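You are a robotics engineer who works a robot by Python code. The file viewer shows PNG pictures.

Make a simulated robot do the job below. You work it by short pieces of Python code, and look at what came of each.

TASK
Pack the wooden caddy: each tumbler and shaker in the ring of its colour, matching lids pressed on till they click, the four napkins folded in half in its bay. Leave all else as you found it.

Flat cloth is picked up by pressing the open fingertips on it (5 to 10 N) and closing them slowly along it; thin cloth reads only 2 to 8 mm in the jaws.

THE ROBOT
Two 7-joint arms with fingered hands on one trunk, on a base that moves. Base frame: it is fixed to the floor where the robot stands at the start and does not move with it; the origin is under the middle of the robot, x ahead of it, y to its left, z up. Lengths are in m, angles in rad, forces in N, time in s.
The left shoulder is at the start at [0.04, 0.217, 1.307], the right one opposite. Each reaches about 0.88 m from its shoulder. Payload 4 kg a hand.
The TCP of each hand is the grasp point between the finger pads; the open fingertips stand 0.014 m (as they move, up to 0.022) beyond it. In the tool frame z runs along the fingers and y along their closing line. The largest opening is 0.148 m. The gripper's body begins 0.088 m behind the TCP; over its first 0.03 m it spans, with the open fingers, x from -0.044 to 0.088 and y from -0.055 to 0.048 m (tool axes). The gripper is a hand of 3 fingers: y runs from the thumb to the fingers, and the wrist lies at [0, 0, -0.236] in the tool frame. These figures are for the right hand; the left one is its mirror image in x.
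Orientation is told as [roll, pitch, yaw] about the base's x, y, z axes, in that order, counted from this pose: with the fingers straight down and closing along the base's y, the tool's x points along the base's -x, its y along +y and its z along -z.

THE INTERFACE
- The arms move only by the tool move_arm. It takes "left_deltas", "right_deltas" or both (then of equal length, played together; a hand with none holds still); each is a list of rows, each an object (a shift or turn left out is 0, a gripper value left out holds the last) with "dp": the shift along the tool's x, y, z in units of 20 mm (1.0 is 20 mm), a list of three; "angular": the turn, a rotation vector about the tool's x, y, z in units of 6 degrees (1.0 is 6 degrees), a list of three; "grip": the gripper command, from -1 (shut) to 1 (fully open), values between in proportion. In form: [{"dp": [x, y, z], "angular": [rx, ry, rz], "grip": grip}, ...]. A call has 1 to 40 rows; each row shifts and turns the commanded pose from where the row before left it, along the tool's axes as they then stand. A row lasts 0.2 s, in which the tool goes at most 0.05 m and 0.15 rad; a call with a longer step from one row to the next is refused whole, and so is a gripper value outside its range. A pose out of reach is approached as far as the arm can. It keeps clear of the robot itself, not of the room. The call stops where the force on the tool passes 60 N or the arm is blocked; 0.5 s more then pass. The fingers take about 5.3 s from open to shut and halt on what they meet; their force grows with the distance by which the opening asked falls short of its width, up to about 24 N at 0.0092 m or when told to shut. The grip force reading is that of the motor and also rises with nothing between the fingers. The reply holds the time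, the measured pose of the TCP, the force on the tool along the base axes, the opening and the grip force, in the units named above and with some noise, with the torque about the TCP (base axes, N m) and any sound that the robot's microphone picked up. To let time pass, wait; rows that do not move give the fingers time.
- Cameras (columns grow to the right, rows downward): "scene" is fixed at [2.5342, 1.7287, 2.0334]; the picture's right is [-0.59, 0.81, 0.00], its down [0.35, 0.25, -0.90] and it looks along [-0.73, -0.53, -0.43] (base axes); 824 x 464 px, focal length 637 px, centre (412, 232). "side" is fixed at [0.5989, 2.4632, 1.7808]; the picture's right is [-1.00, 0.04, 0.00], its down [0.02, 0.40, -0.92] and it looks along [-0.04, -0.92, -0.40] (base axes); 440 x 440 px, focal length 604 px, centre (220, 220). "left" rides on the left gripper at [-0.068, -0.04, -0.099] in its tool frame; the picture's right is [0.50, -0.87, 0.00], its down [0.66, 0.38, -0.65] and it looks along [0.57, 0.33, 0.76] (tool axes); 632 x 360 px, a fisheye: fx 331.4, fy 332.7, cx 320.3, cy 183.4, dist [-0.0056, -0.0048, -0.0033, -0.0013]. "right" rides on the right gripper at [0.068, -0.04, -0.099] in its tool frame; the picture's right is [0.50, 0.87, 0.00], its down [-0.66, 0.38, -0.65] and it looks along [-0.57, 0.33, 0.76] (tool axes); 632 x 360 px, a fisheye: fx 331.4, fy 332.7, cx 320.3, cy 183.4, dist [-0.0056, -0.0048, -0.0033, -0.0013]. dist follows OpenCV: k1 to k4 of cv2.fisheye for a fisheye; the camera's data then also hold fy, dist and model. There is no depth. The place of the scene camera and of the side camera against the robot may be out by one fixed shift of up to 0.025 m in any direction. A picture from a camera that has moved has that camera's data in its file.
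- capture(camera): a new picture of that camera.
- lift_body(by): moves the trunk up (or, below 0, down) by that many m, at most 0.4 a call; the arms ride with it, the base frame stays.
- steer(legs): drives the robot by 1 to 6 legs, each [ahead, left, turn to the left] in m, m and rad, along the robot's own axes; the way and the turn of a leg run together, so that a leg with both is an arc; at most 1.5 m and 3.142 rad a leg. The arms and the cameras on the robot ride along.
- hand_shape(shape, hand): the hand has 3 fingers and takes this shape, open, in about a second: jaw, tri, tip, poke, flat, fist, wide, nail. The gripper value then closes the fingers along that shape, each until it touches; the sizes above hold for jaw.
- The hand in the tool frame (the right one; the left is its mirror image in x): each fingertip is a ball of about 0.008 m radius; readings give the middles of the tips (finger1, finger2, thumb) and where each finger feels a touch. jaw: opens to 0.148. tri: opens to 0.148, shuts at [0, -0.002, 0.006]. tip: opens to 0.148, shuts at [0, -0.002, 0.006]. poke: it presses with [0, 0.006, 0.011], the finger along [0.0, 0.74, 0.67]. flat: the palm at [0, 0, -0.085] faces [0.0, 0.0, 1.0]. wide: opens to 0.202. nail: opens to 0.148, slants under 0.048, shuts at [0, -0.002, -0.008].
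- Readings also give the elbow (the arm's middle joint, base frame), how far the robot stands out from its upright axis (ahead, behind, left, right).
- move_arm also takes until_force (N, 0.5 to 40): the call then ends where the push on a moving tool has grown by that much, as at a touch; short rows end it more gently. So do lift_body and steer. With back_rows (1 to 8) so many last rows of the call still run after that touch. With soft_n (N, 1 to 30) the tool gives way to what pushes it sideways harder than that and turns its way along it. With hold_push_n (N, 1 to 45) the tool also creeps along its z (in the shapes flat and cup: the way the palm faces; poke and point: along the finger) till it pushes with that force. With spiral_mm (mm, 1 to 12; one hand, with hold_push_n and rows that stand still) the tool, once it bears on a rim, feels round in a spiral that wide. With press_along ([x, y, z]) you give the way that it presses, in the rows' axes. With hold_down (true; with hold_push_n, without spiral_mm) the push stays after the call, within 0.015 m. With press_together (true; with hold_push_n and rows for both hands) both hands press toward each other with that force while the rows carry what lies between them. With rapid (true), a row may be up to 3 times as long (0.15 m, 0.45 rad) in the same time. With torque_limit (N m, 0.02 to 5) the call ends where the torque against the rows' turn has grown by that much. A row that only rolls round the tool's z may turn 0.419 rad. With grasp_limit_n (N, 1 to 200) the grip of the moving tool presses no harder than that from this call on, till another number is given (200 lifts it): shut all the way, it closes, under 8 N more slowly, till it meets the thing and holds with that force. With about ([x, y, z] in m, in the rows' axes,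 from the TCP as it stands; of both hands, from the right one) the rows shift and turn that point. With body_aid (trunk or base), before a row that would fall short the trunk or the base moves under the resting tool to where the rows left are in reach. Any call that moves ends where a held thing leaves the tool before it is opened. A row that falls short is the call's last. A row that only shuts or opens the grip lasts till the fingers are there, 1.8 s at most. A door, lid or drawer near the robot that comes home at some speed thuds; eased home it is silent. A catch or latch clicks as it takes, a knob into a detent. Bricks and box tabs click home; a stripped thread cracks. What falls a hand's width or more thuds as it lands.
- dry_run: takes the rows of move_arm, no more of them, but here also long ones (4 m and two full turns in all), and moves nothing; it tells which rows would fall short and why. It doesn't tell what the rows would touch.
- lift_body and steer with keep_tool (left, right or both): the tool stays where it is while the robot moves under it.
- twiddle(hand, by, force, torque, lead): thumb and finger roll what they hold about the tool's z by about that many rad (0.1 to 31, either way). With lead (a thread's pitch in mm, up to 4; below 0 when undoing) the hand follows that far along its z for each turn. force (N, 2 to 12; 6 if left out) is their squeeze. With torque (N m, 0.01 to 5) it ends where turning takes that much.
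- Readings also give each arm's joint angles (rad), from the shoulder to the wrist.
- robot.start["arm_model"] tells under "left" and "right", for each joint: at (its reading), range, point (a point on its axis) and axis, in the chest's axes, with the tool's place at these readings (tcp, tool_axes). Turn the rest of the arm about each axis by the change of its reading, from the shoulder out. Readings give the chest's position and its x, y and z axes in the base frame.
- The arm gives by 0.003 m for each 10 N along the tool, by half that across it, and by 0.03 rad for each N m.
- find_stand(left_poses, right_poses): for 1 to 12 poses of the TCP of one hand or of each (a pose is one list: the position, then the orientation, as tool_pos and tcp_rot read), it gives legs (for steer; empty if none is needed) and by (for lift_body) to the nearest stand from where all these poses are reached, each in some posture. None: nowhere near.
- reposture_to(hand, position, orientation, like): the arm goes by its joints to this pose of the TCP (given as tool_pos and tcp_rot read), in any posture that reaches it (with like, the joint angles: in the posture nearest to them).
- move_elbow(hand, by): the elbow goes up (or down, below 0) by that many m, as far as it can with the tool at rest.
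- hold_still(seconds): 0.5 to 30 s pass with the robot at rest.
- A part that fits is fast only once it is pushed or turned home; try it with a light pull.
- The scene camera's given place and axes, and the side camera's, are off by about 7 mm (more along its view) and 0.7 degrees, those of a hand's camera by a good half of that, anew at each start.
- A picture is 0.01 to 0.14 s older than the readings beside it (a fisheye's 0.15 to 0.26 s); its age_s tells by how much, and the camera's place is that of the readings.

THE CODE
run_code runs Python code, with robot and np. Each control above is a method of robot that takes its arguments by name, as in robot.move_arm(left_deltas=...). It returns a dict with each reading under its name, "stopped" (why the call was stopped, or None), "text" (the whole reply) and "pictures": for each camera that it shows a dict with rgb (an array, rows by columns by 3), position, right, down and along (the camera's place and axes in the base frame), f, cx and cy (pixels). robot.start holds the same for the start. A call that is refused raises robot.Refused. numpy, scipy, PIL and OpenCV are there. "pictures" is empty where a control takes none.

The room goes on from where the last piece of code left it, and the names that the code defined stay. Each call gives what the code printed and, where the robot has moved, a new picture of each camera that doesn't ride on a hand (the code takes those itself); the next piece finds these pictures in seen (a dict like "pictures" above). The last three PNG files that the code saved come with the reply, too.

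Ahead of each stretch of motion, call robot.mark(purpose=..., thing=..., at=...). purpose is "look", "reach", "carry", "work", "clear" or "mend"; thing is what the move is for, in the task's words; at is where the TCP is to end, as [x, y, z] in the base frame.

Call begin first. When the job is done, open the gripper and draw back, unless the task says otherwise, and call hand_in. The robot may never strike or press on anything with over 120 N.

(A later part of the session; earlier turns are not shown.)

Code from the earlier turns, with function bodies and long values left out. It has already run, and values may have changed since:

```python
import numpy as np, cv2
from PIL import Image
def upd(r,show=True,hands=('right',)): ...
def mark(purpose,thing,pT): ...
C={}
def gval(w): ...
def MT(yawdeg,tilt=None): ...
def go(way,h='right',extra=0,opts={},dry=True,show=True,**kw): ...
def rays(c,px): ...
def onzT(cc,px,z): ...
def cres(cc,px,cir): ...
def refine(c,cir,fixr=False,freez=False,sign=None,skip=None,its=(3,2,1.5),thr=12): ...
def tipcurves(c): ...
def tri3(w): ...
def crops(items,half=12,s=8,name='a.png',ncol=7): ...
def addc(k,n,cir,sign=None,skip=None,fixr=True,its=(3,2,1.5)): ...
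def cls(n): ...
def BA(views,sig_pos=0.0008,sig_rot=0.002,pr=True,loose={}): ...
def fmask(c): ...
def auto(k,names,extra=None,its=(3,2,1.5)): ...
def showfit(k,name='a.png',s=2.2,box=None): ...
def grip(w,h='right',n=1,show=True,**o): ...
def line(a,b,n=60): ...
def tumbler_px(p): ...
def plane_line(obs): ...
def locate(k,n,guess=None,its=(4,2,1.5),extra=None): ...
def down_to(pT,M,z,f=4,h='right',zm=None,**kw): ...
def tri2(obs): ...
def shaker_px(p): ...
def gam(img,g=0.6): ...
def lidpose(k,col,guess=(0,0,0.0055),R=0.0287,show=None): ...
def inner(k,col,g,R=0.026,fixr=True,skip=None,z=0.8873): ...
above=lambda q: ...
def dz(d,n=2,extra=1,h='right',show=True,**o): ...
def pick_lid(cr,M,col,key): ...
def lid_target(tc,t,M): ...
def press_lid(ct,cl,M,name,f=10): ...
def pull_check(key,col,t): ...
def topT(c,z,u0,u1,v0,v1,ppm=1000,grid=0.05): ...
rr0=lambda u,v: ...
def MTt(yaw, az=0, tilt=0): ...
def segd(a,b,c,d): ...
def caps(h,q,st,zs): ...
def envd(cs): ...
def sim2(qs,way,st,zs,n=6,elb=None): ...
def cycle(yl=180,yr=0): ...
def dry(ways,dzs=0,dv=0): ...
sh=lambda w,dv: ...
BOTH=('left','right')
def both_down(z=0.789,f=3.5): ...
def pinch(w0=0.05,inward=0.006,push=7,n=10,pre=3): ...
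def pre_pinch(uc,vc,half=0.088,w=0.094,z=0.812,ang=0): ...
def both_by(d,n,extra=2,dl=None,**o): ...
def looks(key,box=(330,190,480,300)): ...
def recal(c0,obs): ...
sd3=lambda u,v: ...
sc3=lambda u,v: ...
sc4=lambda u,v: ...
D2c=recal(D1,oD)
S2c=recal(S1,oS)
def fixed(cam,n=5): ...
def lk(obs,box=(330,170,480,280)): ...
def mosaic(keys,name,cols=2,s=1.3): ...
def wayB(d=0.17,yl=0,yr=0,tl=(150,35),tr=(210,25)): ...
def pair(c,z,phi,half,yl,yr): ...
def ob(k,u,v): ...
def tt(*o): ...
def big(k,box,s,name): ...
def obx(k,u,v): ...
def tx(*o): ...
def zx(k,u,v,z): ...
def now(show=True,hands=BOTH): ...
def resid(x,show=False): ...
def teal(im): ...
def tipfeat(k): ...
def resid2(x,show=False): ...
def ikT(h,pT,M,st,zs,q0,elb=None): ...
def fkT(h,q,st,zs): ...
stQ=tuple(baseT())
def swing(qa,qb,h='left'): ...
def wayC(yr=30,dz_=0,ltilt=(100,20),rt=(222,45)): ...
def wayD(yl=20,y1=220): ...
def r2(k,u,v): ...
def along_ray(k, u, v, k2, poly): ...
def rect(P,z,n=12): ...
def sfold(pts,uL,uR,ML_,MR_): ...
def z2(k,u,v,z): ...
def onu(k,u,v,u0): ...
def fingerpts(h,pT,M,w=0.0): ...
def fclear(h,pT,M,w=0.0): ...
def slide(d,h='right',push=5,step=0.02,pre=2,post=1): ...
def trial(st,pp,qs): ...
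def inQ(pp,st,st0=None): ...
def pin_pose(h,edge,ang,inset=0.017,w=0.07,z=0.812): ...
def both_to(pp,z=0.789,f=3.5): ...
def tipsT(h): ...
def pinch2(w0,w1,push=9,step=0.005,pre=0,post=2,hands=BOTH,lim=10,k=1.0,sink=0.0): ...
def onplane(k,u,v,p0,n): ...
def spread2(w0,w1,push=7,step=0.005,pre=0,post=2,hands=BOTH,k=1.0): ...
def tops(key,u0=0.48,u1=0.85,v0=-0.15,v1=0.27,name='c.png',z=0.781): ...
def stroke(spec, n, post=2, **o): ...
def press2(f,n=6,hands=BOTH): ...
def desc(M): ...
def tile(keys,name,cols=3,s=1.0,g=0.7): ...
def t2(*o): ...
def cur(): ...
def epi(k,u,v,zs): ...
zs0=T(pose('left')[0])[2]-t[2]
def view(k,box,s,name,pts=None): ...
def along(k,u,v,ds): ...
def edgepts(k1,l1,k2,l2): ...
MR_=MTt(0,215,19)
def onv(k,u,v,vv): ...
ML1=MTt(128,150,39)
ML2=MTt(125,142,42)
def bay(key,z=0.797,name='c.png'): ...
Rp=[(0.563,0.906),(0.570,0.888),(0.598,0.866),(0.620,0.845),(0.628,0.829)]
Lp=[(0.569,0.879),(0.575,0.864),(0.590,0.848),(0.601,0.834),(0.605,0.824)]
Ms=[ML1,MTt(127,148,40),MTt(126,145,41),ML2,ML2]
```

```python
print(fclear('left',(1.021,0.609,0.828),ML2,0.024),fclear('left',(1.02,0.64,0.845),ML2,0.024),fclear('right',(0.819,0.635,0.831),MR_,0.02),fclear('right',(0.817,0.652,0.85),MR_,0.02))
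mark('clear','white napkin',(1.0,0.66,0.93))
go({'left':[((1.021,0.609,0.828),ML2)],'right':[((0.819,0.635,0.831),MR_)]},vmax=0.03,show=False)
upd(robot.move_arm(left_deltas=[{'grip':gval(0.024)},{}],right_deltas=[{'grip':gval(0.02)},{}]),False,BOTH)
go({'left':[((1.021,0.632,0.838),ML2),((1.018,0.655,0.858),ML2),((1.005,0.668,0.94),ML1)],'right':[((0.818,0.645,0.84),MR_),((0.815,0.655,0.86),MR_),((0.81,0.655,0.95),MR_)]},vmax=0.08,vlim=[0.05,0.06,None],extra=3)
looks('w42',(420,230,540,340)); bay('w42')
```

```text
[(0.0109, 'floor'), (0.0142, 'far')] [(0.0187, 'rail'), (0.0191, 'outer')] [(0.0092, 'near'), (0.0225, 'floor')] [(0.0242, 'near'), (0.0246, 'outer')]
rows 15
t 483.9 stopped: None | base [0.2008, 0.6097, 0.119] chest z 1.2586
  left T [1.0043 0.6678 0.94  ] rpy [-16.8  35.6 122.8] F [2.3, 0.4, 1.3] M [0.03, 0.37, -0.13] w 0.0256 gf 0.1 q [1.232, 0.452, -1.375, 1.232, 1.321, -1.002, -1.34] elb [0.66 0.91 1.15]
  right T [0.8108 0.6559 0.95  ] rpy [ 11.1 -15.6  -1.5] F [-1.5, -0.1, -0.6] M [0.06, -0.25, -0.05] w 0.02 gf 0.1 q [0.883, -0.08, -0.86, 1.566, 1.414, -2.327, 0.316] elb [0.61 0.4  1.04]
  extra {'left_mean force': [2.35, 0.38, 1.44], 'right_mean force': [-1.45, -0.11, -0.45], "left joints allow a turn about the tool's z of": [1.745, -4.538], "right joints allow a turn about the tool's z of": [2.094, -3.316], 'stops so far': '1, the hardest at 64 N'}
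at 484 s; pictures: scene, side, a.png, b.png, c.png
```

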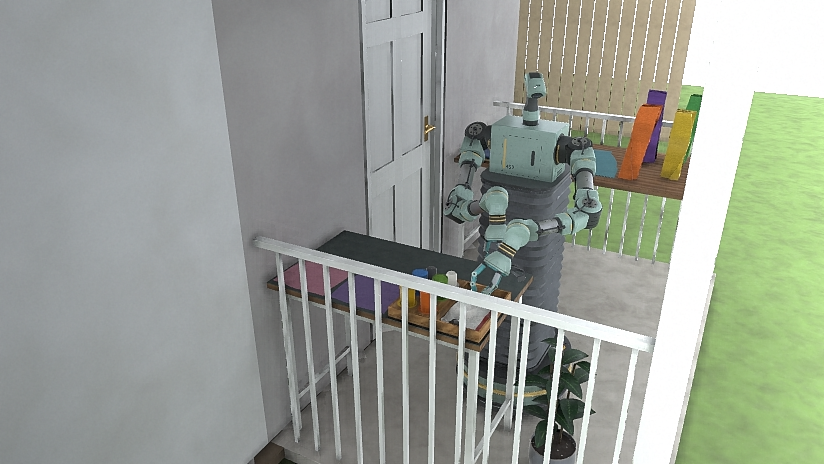

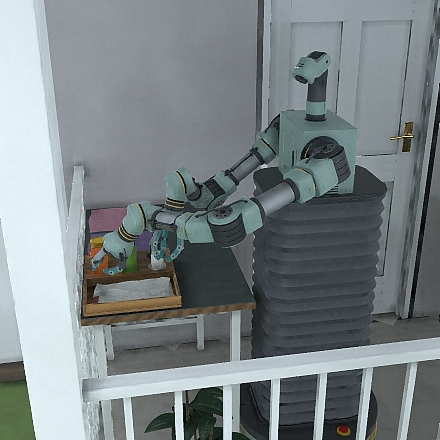

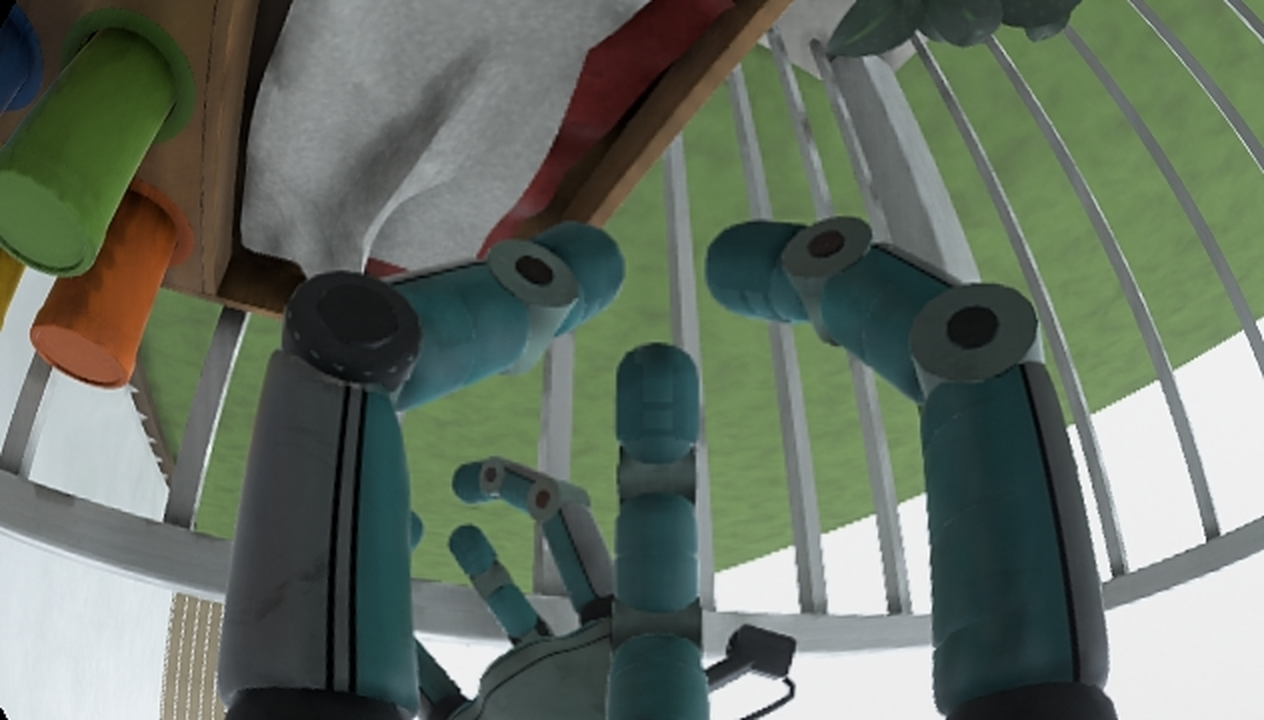

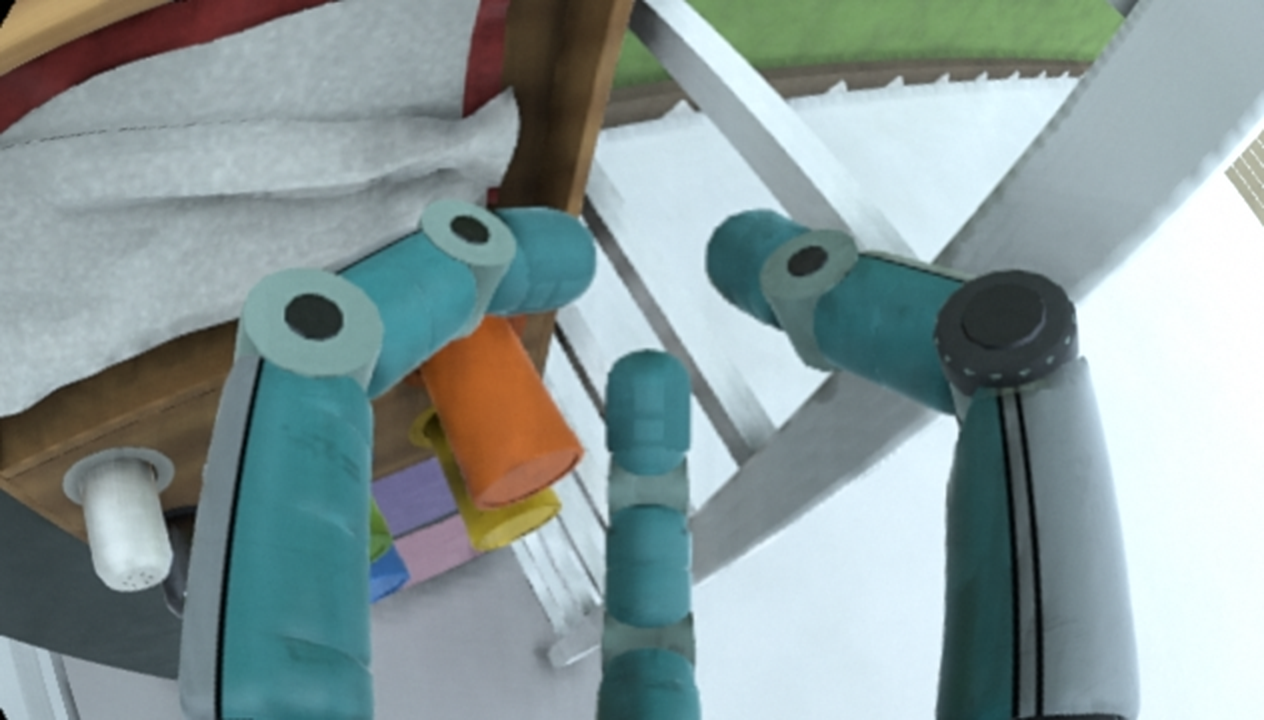

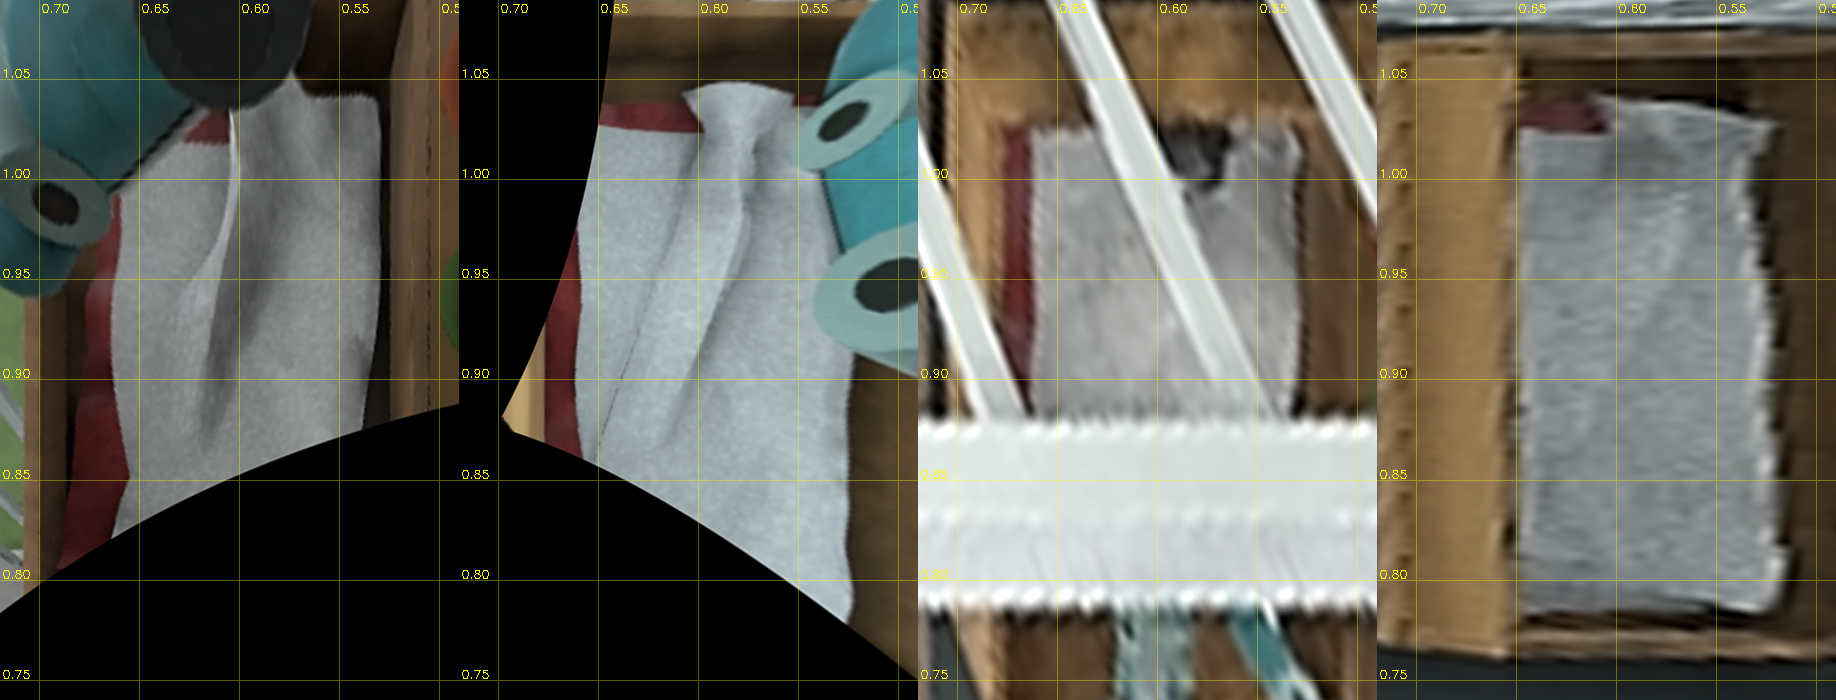

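```python
view('w42l',(120,10,290,150),7,'b.png'); view('w42r',(100,0,290,160),6,'a.png')
a=view('w42d',(85,270,145,310),14,None); b=view('w42s',(435,298,495,338),14,None)
Image.fromarray(np.vstack([a,b])).save('c.png')
```

```text
at 484 s; pictures: b.png, a.png, c.png
```

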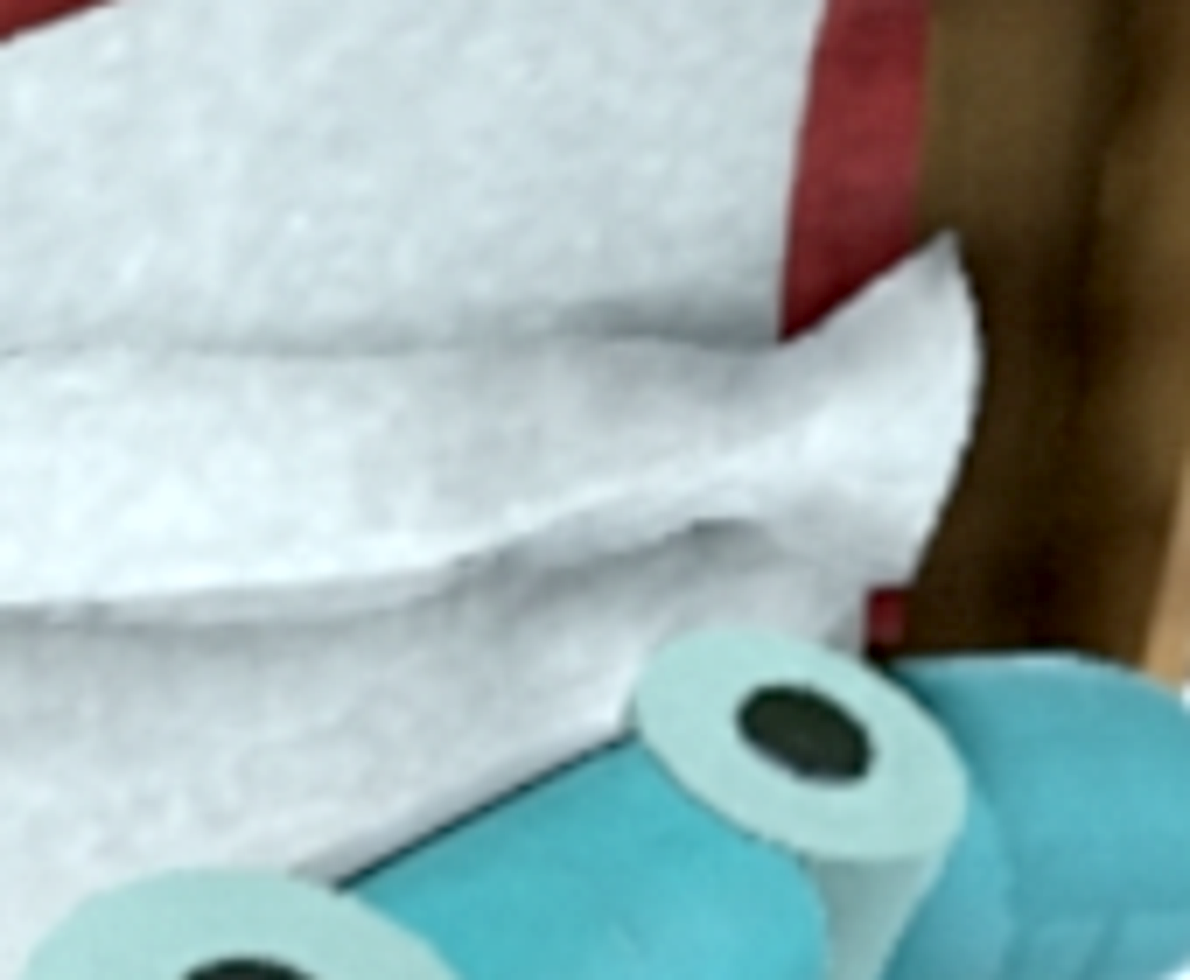

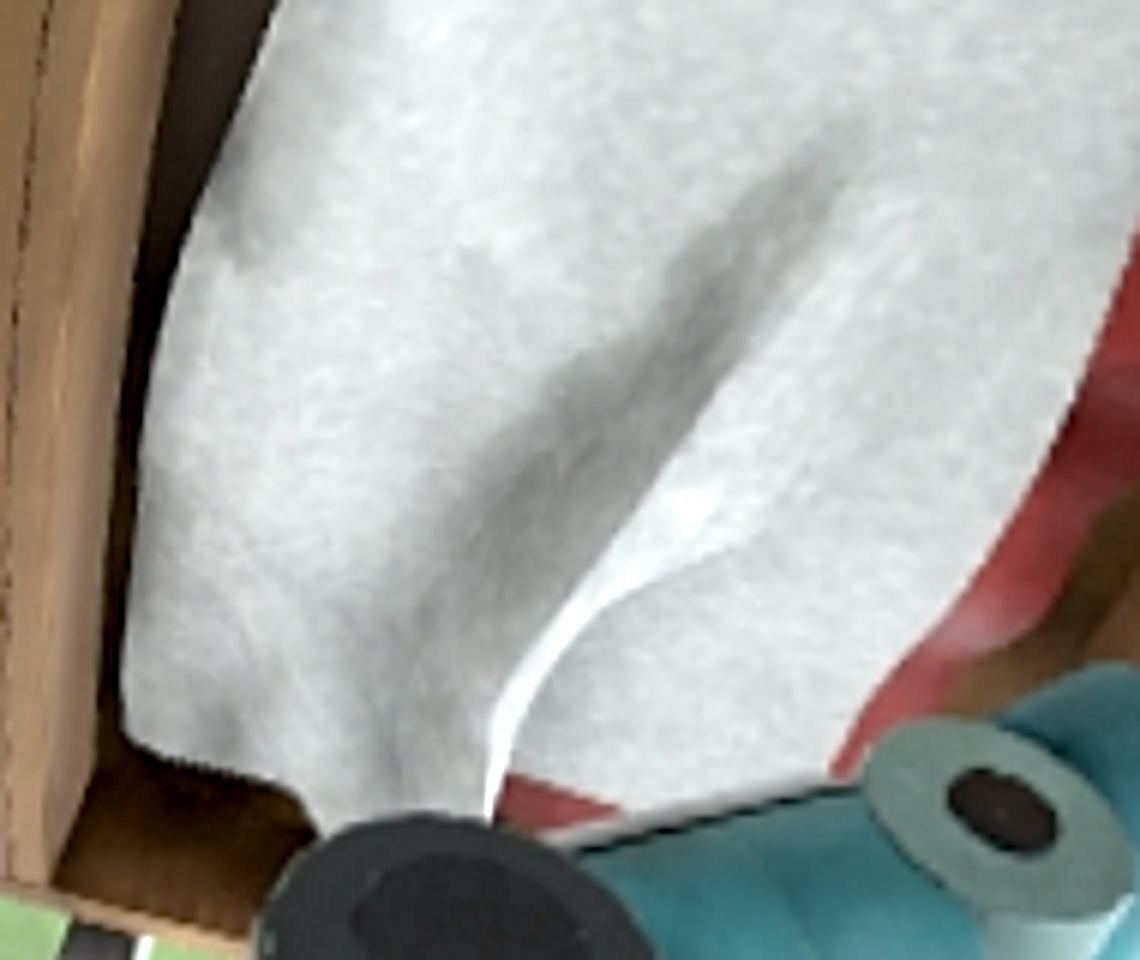

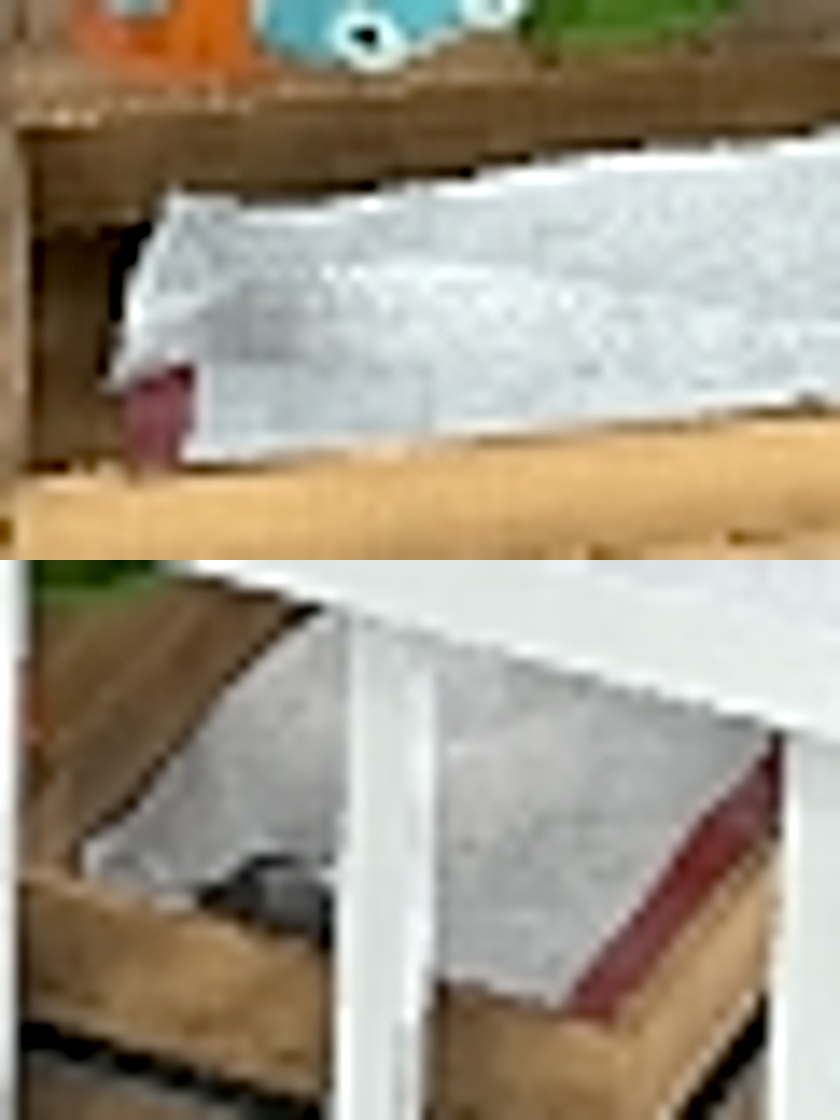

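```python
for e in edgepts('w42r',[(690,440),(590,575),(525,665),(497,730),(488,815)],'w42l',[(-300,600),(0,595),(200,585),(400,565),(560,515),(700,475),(830,435),(975,370)]): print(e)
print('arch top',tx(('w42l',978,380),('w42s',275,855-560)))
print('corner',tx(('w42l',950,232),('w42d',105,388)),zx('w42l',950,232,0.797))
print('foot',[zx('w42l',*c,0.8) for c in [(780,345),(600,338),(400,352),(200,348),(0,352)]])
print('lower edge',[zx('w42l',*c,0.797) for c in [(0,42),(120,5),(825,0)]])
```

```text
([0.916, 0.614, 0.809], 1.8)
([0.943, 0.607, 0.815], 1.5)
([0.964, 0.602, 0.817], 2.6)
([0.979, 0.601, 0.819], 0.1)
([0.999, 0.604, 0.821], 0.4)
arch top ([1.038, 0.597, 0.822], 10.1)
corner ([1.044, 0.607, 0.794], 0.7) [1.043, 0.608, 0.797]
foot [[1.023, 0.6, 0.8], [1.002, 0.607, 0.8], [0.98, 0.612, 0.8], [0.96, 0.62, 0.8], [0.941, 0.627, 0.8]]
lower edge [[0.947, 0.659, 0.797], [0.958, 0.659, 0.797], [1.026, 0.642, 0.797]]
at 484 s; pictures: none, as the robot has not moved
```

```python
wf=0.036; ML3=MTt(122,150,40)
f1=np.array([-0.866,0.5,0])*(0.008+wf/2)+[0,0,0.006]
def tcpf(p,M=ML3): return np.array(p)-M@f1
PP=[(1.012,0.626,0.85),(1.012,0.614,0.826),(1.012,0.590,0.812),(1.012,0.64,0.811),(1.01,0.65,0.84)]
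for p_ in PP: print(np.round(tcpf(p_),3),fclear('left',tcpf(p_),ML3,wf))
P=fingerpts('left',tcpf(PP[2]),ML3,wf); print(np.round(P[[0,4,9,15,19,30,34]],3))
mark('mend','white napkin',tcpf(PP[2]))
go([(tcpf(p_),ML3,wf) for p_ in PP[:3]],h='left',vmax=0.08,vlim=[None,0.04,0.03],extra=3)
print(tipsT('left'))
looks('w43',(420,230,540,340)); view('w43l',(120,10,420,230),4,'b.png'); view('w43r',(100,0,290,160),6,'a.png'); bay('w43')
```

```text
[1.026 0.619 0.871] [(0.009, 'rail'), (0.046, 'far')]
[1.026 0.607 0.847] [(0.009, 'rail'), (0.0231, 'far')]
[1.026 0.583 0.833] [(0.009, 'rail'), (0.011, 'far')]
[1.026 0.633 0.832] [(0.009, 'rail'), (0.0102, 'far')]
[1.024 0.643 0.861] [(0.011, 'rail'), (0.025, 'outer')]
[[1.012 0.59  0.812]
 [0.991 0.601 0.813]
 [0.968 0.614 0.829]
 [1.028 0.556 0.838]
 [1.018 0.545 0.856]
 [1.049 0.596 0.837]
 [1.054 0.611 0.854]]
DRY 18 left hand would fall short: row 13, 14, 15 (row 13: the arm would meet the other arm; short by 0.006 m and 0.0 rad; the last pose is in reach with the trunk moved by -0.1 m; with body_aid the robot looks for a place from which the rows are in reach)
left fingertips at the last pose, as now bent (base frame): [[0.922, 0.727, 0.816], [0.938, 0.703, 0.836], [0.95, 0.735, 0.834]]
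Traceback (most recent call last):
  File "code231", line 8, in <module>
    go([(tcpf(p_),ML3,wf) for p_ in PP[:3]],h='left',vmax=0.08,vlim=[None,0.04,0.03],extra=3)
    ~~^^^^^^^^^^^^^^^^^^^^^^^^^^^^^^^^^^^^^^^^^^^^^^^^^^^^^^^^^^^^^^^^^^^^^^^^^^^^^^^^^^^^^^^
  File "code13", line 57, in go
    print('DRY',n,d['text']); raise RuntimeError('dry run failed')
                              ^^^^^^^^^^^^^^^^^^^^^^^^^^^^^^^^^^^^
RuntimeError: dry run failed
at 484 s; pictures: scene, side
```

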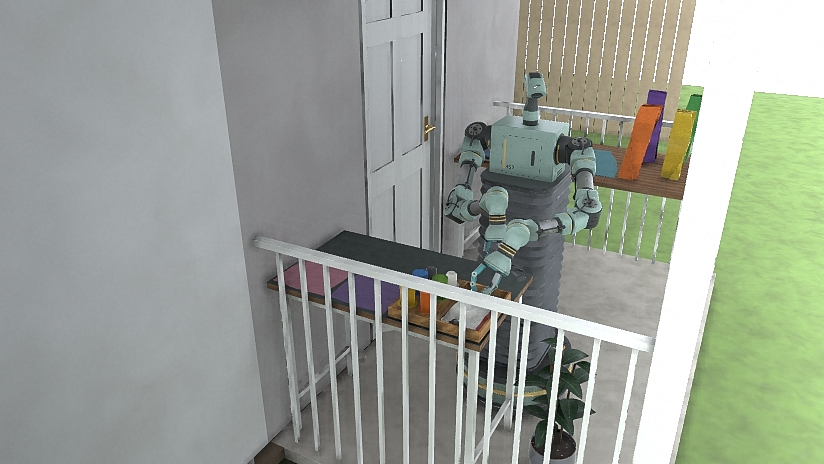

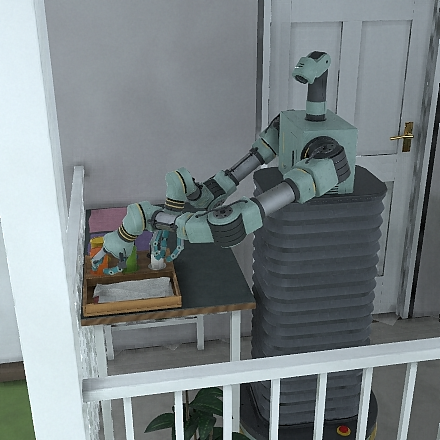

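```python
cP=np.array([0.807+0.068,0.074+0.068]); MP=MT(-45)
print(dry({'right':[((0.78,0.5,1.0),MTt(-15,215,12)),((0.83,0.26,0.98),MTt(-35,200,6)),((cP[0],cP[1],0.92),MP),((cP[0],cP[1],0.783),MP)]}))
sim2(cur(),[('a',{'right':((0.78,0.5,1.0),MTt(-15,215,12))}),('b',{'right':((cP[0],cP[1],0.92),MP)}),('c',{'right':((cP[0],cP[1],0.785),MP)})],stQ,zs0);
sim2(cur(),[('a',{'right':((0.78,0.5,1.0),MTt(-15,215,12))}),('b',{'right':((cP[0],cP[1],0.92),MP)}),('c',{'right':((cP[0],cP[1],0.785),MP)})],stQ,zs0-0.06);
```

```text
every row is in reach
right fingertips at the last pose, as now bent (base frame): [[0.837, 0.282, 0.777], [0.863, 0.262, 0.776], [0.834, 0.25, 0.777]]
a arms 0.054 wr-fing
    right [ 1.05  0.32 -0.92  1.87  2.05 -2.53  0.88] err 0.000 mg 0.33(j6) elb [0.63 0.25 1.1 ] 0.11 fing-cup
b arms 0.197 fing-fing
    right [ 0.99  0.5  -0.34  0.94  1.46 -2.36  0.01] err 0.000 mg 0.50(j6) elb [0.6  0.18 1.1 ] 0.081 fing-cup
c arms 0.313 up-up
    right [ 0.97  0.41 -0.44  0.49  1.11 -1.7  -0.47] err 0.000 mg 0.45(j4) elb [0.61 0.21 1.09] 0.055 hand-table
a arms 0.05 wr-fing
    right [ 1.23  0.35 -0.97  1.86  2.23 -2.53  0.97] err 0.000 mg 0.33(j6) elb [0.65 0.24 1.09] 0.086 fing-cup
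b arms 0.193 wr-fing
    right [ 1.08  0.54 -0.39  0.99  1.7  -2.59  0.23] err 0.000 mg 0.28(j6) elb [0.61 0.17 1.07] 0.081 fing-cup
c arms 0.313 up-up
    right [ 0.94  0.47 -0.4   0.77  1.26 -2.02 -0.23] err 0.000 mg 0.74(j4) elb [0.6  0.19 1.02] 0.055 hand-table
at 484 s; pictures: scene, side
```

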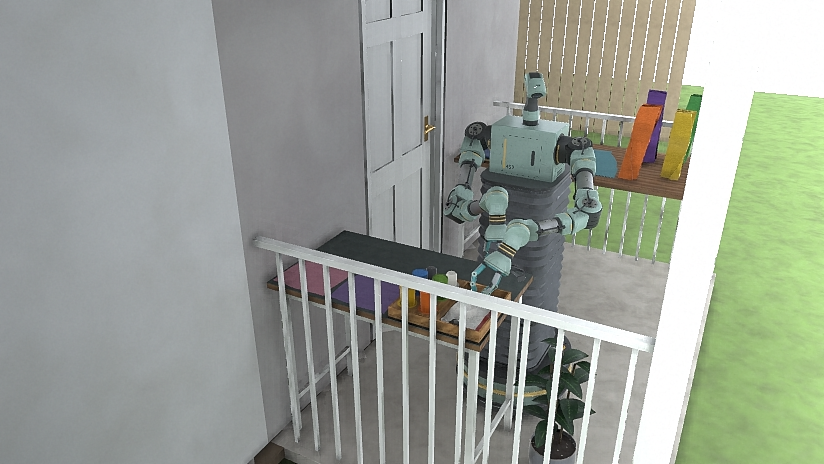

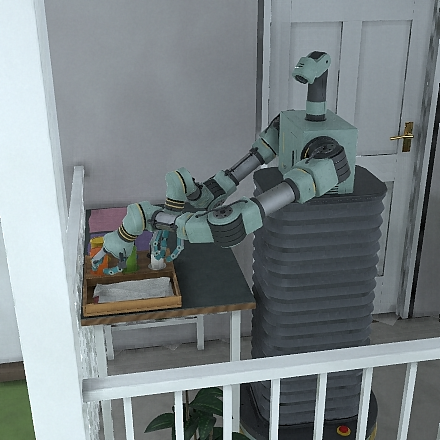

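```python
PP=[(1.010,0.626,0.85),(1.010,0.614,0.826),(1.010,0.590,0.812),(1.010,0.64,0.811),(1.008,0.65,0.84)]
mark('mend','white napkin',tcpf(PP[2]))
go({'right':[((0.78,0.5,1.0),MTt(-15,215,12),0.125),((0.83,0.26,0.98),MTt(-35,200,6)),((cP[0],cP[1],0.92),MP)],
    'left':[((1.01,0.655,0.925),MTt(126,150,39),wf),((1.02,0.632,0.89),ML3),(tcpf(PP[0]),ML3)]},vmax=0.2)
go([(tcpf(p_),ML3) for p_ in PP[1:3]],h='left',vmax=0.035,extra=3)
print(tipsT('left'))
looks('w43',(420,230,540,340)); view('w43l',(120,10,420,230),4,'b.png'); bay('w43')
```

```text
rows 17
t 488.7 stopped: None | base [0.2008, 0.6097, 0.119] chest z 1.2581
  right T [0.8741 0.1415 0.9191] rpy [ -0.2   0.3 -44.9] F [0.6, 1.6, -0.2] M [-0.3, 0.11, -0.01] w 0.1248 gf 0.0 q [1.033, 0.606, -0.599, 0.955, 1.623, -2.22, 0.031] elb [0.6  0.16 1.12]
  left T [1.025  0.6187 0.8709] rpy [-21.8  34.8 115.1] F [2.4, 0.0, 2.6] M [0.13, 0.52, -0.09] w 0.0368 gf 0.1 q [1.15, 0.253, -1.391, 0.918, 1.244, -0.799, -1.6] elb [0.66 0.85 1.12]
  extra {"left joints allow a turn about the tool's z of": [1.396, -5.411], "right joints allow a turn about the tool's z of": [2.967, -2.967], 'stops so far': '1, the hardest at 64 N'}
rows 12
t 491.2 stopped: None | base [0.2008, 0.6097, 0.119] chest z 1.2581
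  left T [1.024  0.5827 0.8334] rpy [-21.8  34.8 115. ] F [2.4, 0.5, 1.8] M [0.04, 0.45, -0.13] w 0.0368 gf 0.0 q [1.107, 0.115, -1.391, 0.719, 1.222, -0.705, -1.686] elb [0.66 0.79 1.1 ]
  extra {'left_mean force': [2.46, 0.46, 1.77], 'right_mean force': [0.43, 1.36, -0.07], "left joints allow a turn about the tool's z of": [1.396, -5.411], 'stops so far': '1, the hardest at 64 N'}
[[1.0086 0.5908 0.813 ]
 [1.0245 0.557  0.8383]
 [1.0463 0.5965 0.8369]]
at 492 s; pictures: scene, side, a.png, b.png, c.png
```

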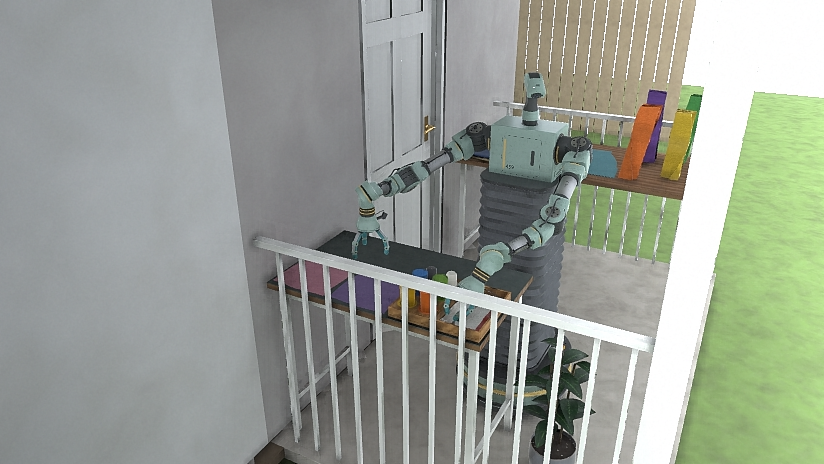

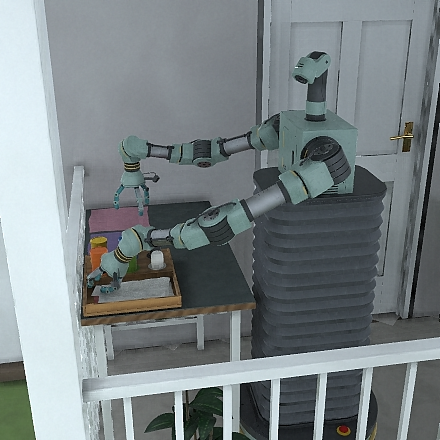

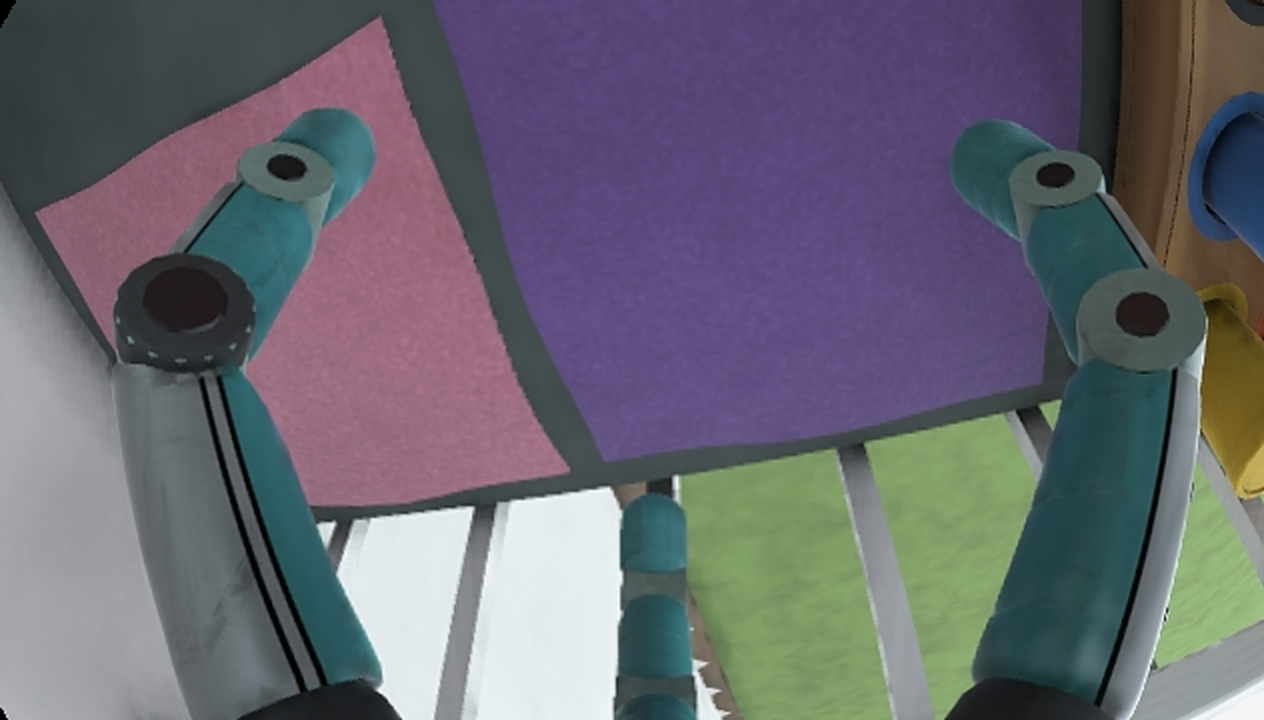

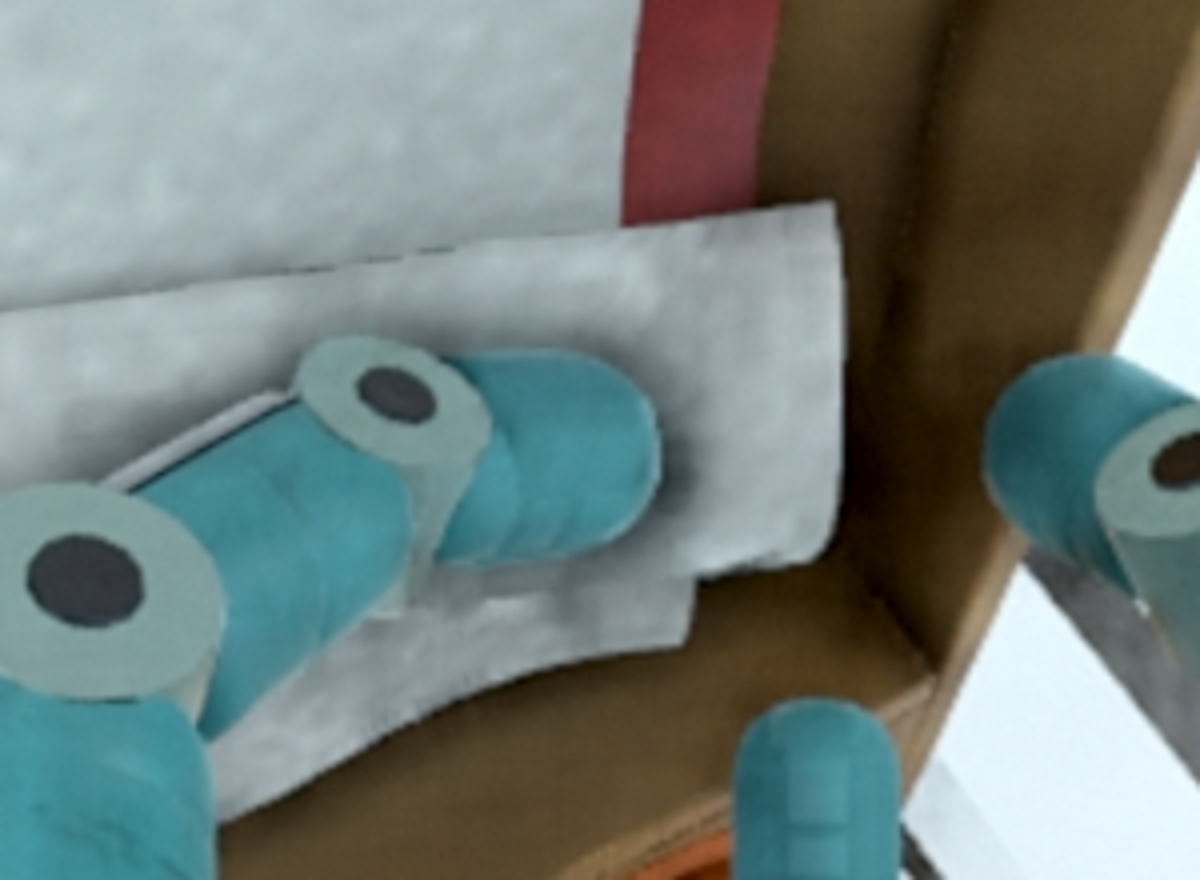

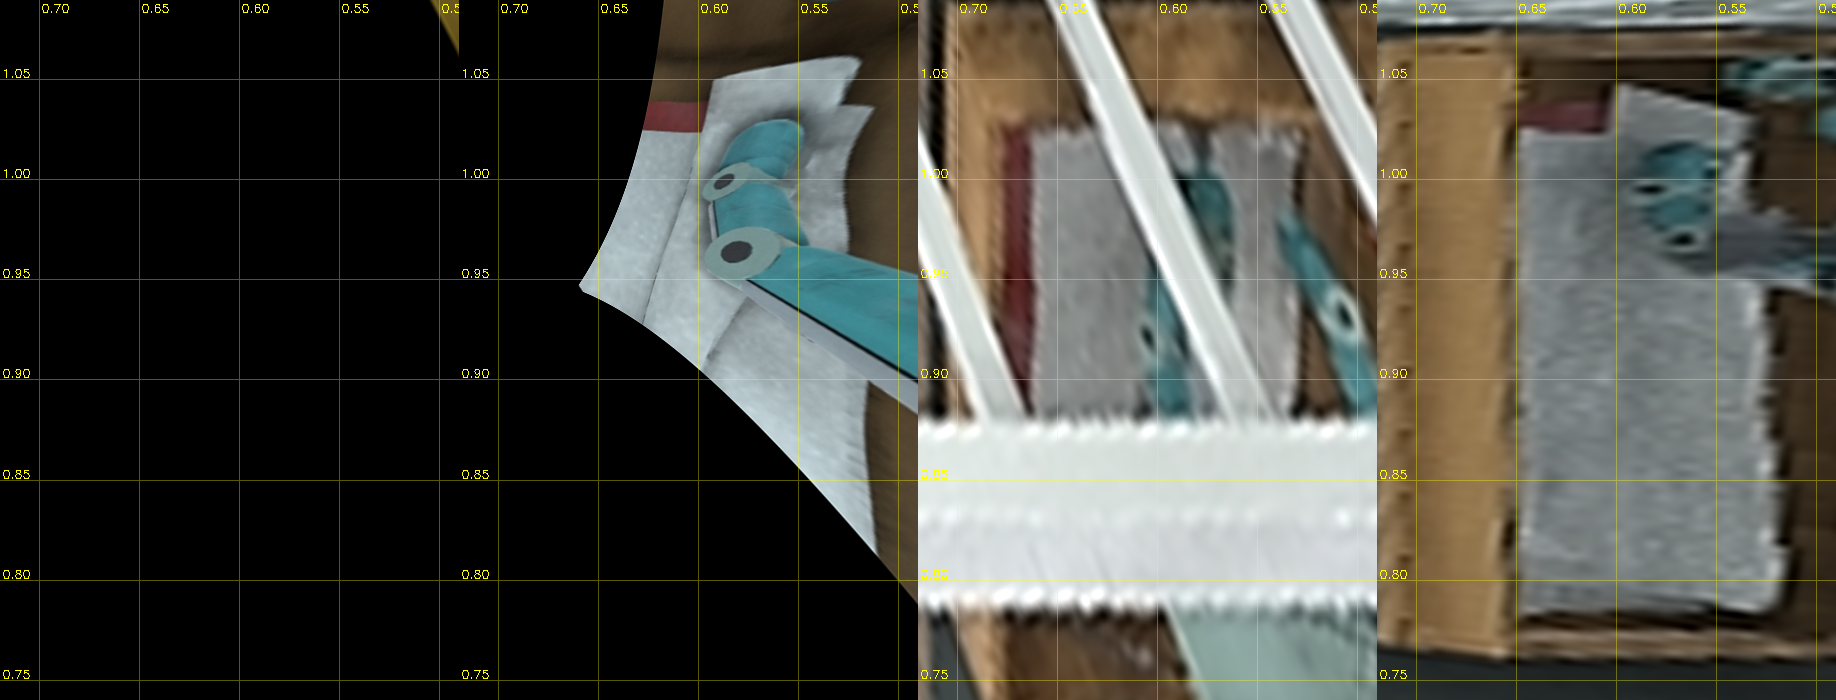

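```python
PP=[(1.008,0.615,0.811),(1.004,0.642,0.8085)]
mark('mend','white napkin',tcpf(PP[1]))
go([(tcpf(p_),ML3) for p_ in PP],h='left',vmax=0.04,extra=3,opts={})
print(tipsT('left'))
looks('w44',(420,230,540,340)); view('w44l',(20,10,420,300),3,'b.png'); bay('w44')
```

```text
rows 10
t 493.6 stopped: None | base [0.2008, 0.6097, 0.119] chest z 1.2581
  left T [1.0184 0.635  0.8303] rpy [-21.1  34.2 115.4] F [2.5, 0.0, 1.7] M [0.09, 0.42, -0.09] w 0.0368 gf 0.0 q [1.087, 0.246, -1.372, 0.841, 1.253, -0.728, -1.714] elb [0.65 0.84 1.1 ]
  extra {'left_mean force': [2.53, -0.07, 1.84], 'right_mean force': [0.47, 1.34, -0.06], "left joints allow a turn about the tool's z of": [1.222, -5.411], 'stops so far': '1, the hardest at 64 N'}
[[1.0027 0.6432 0.8102]
 [1.019  0.6093 0.835 ]
 [1.0408 0.6488 0.8336]]
at 494 s; pictures: scene, side, a.png, b.png, c.png
```

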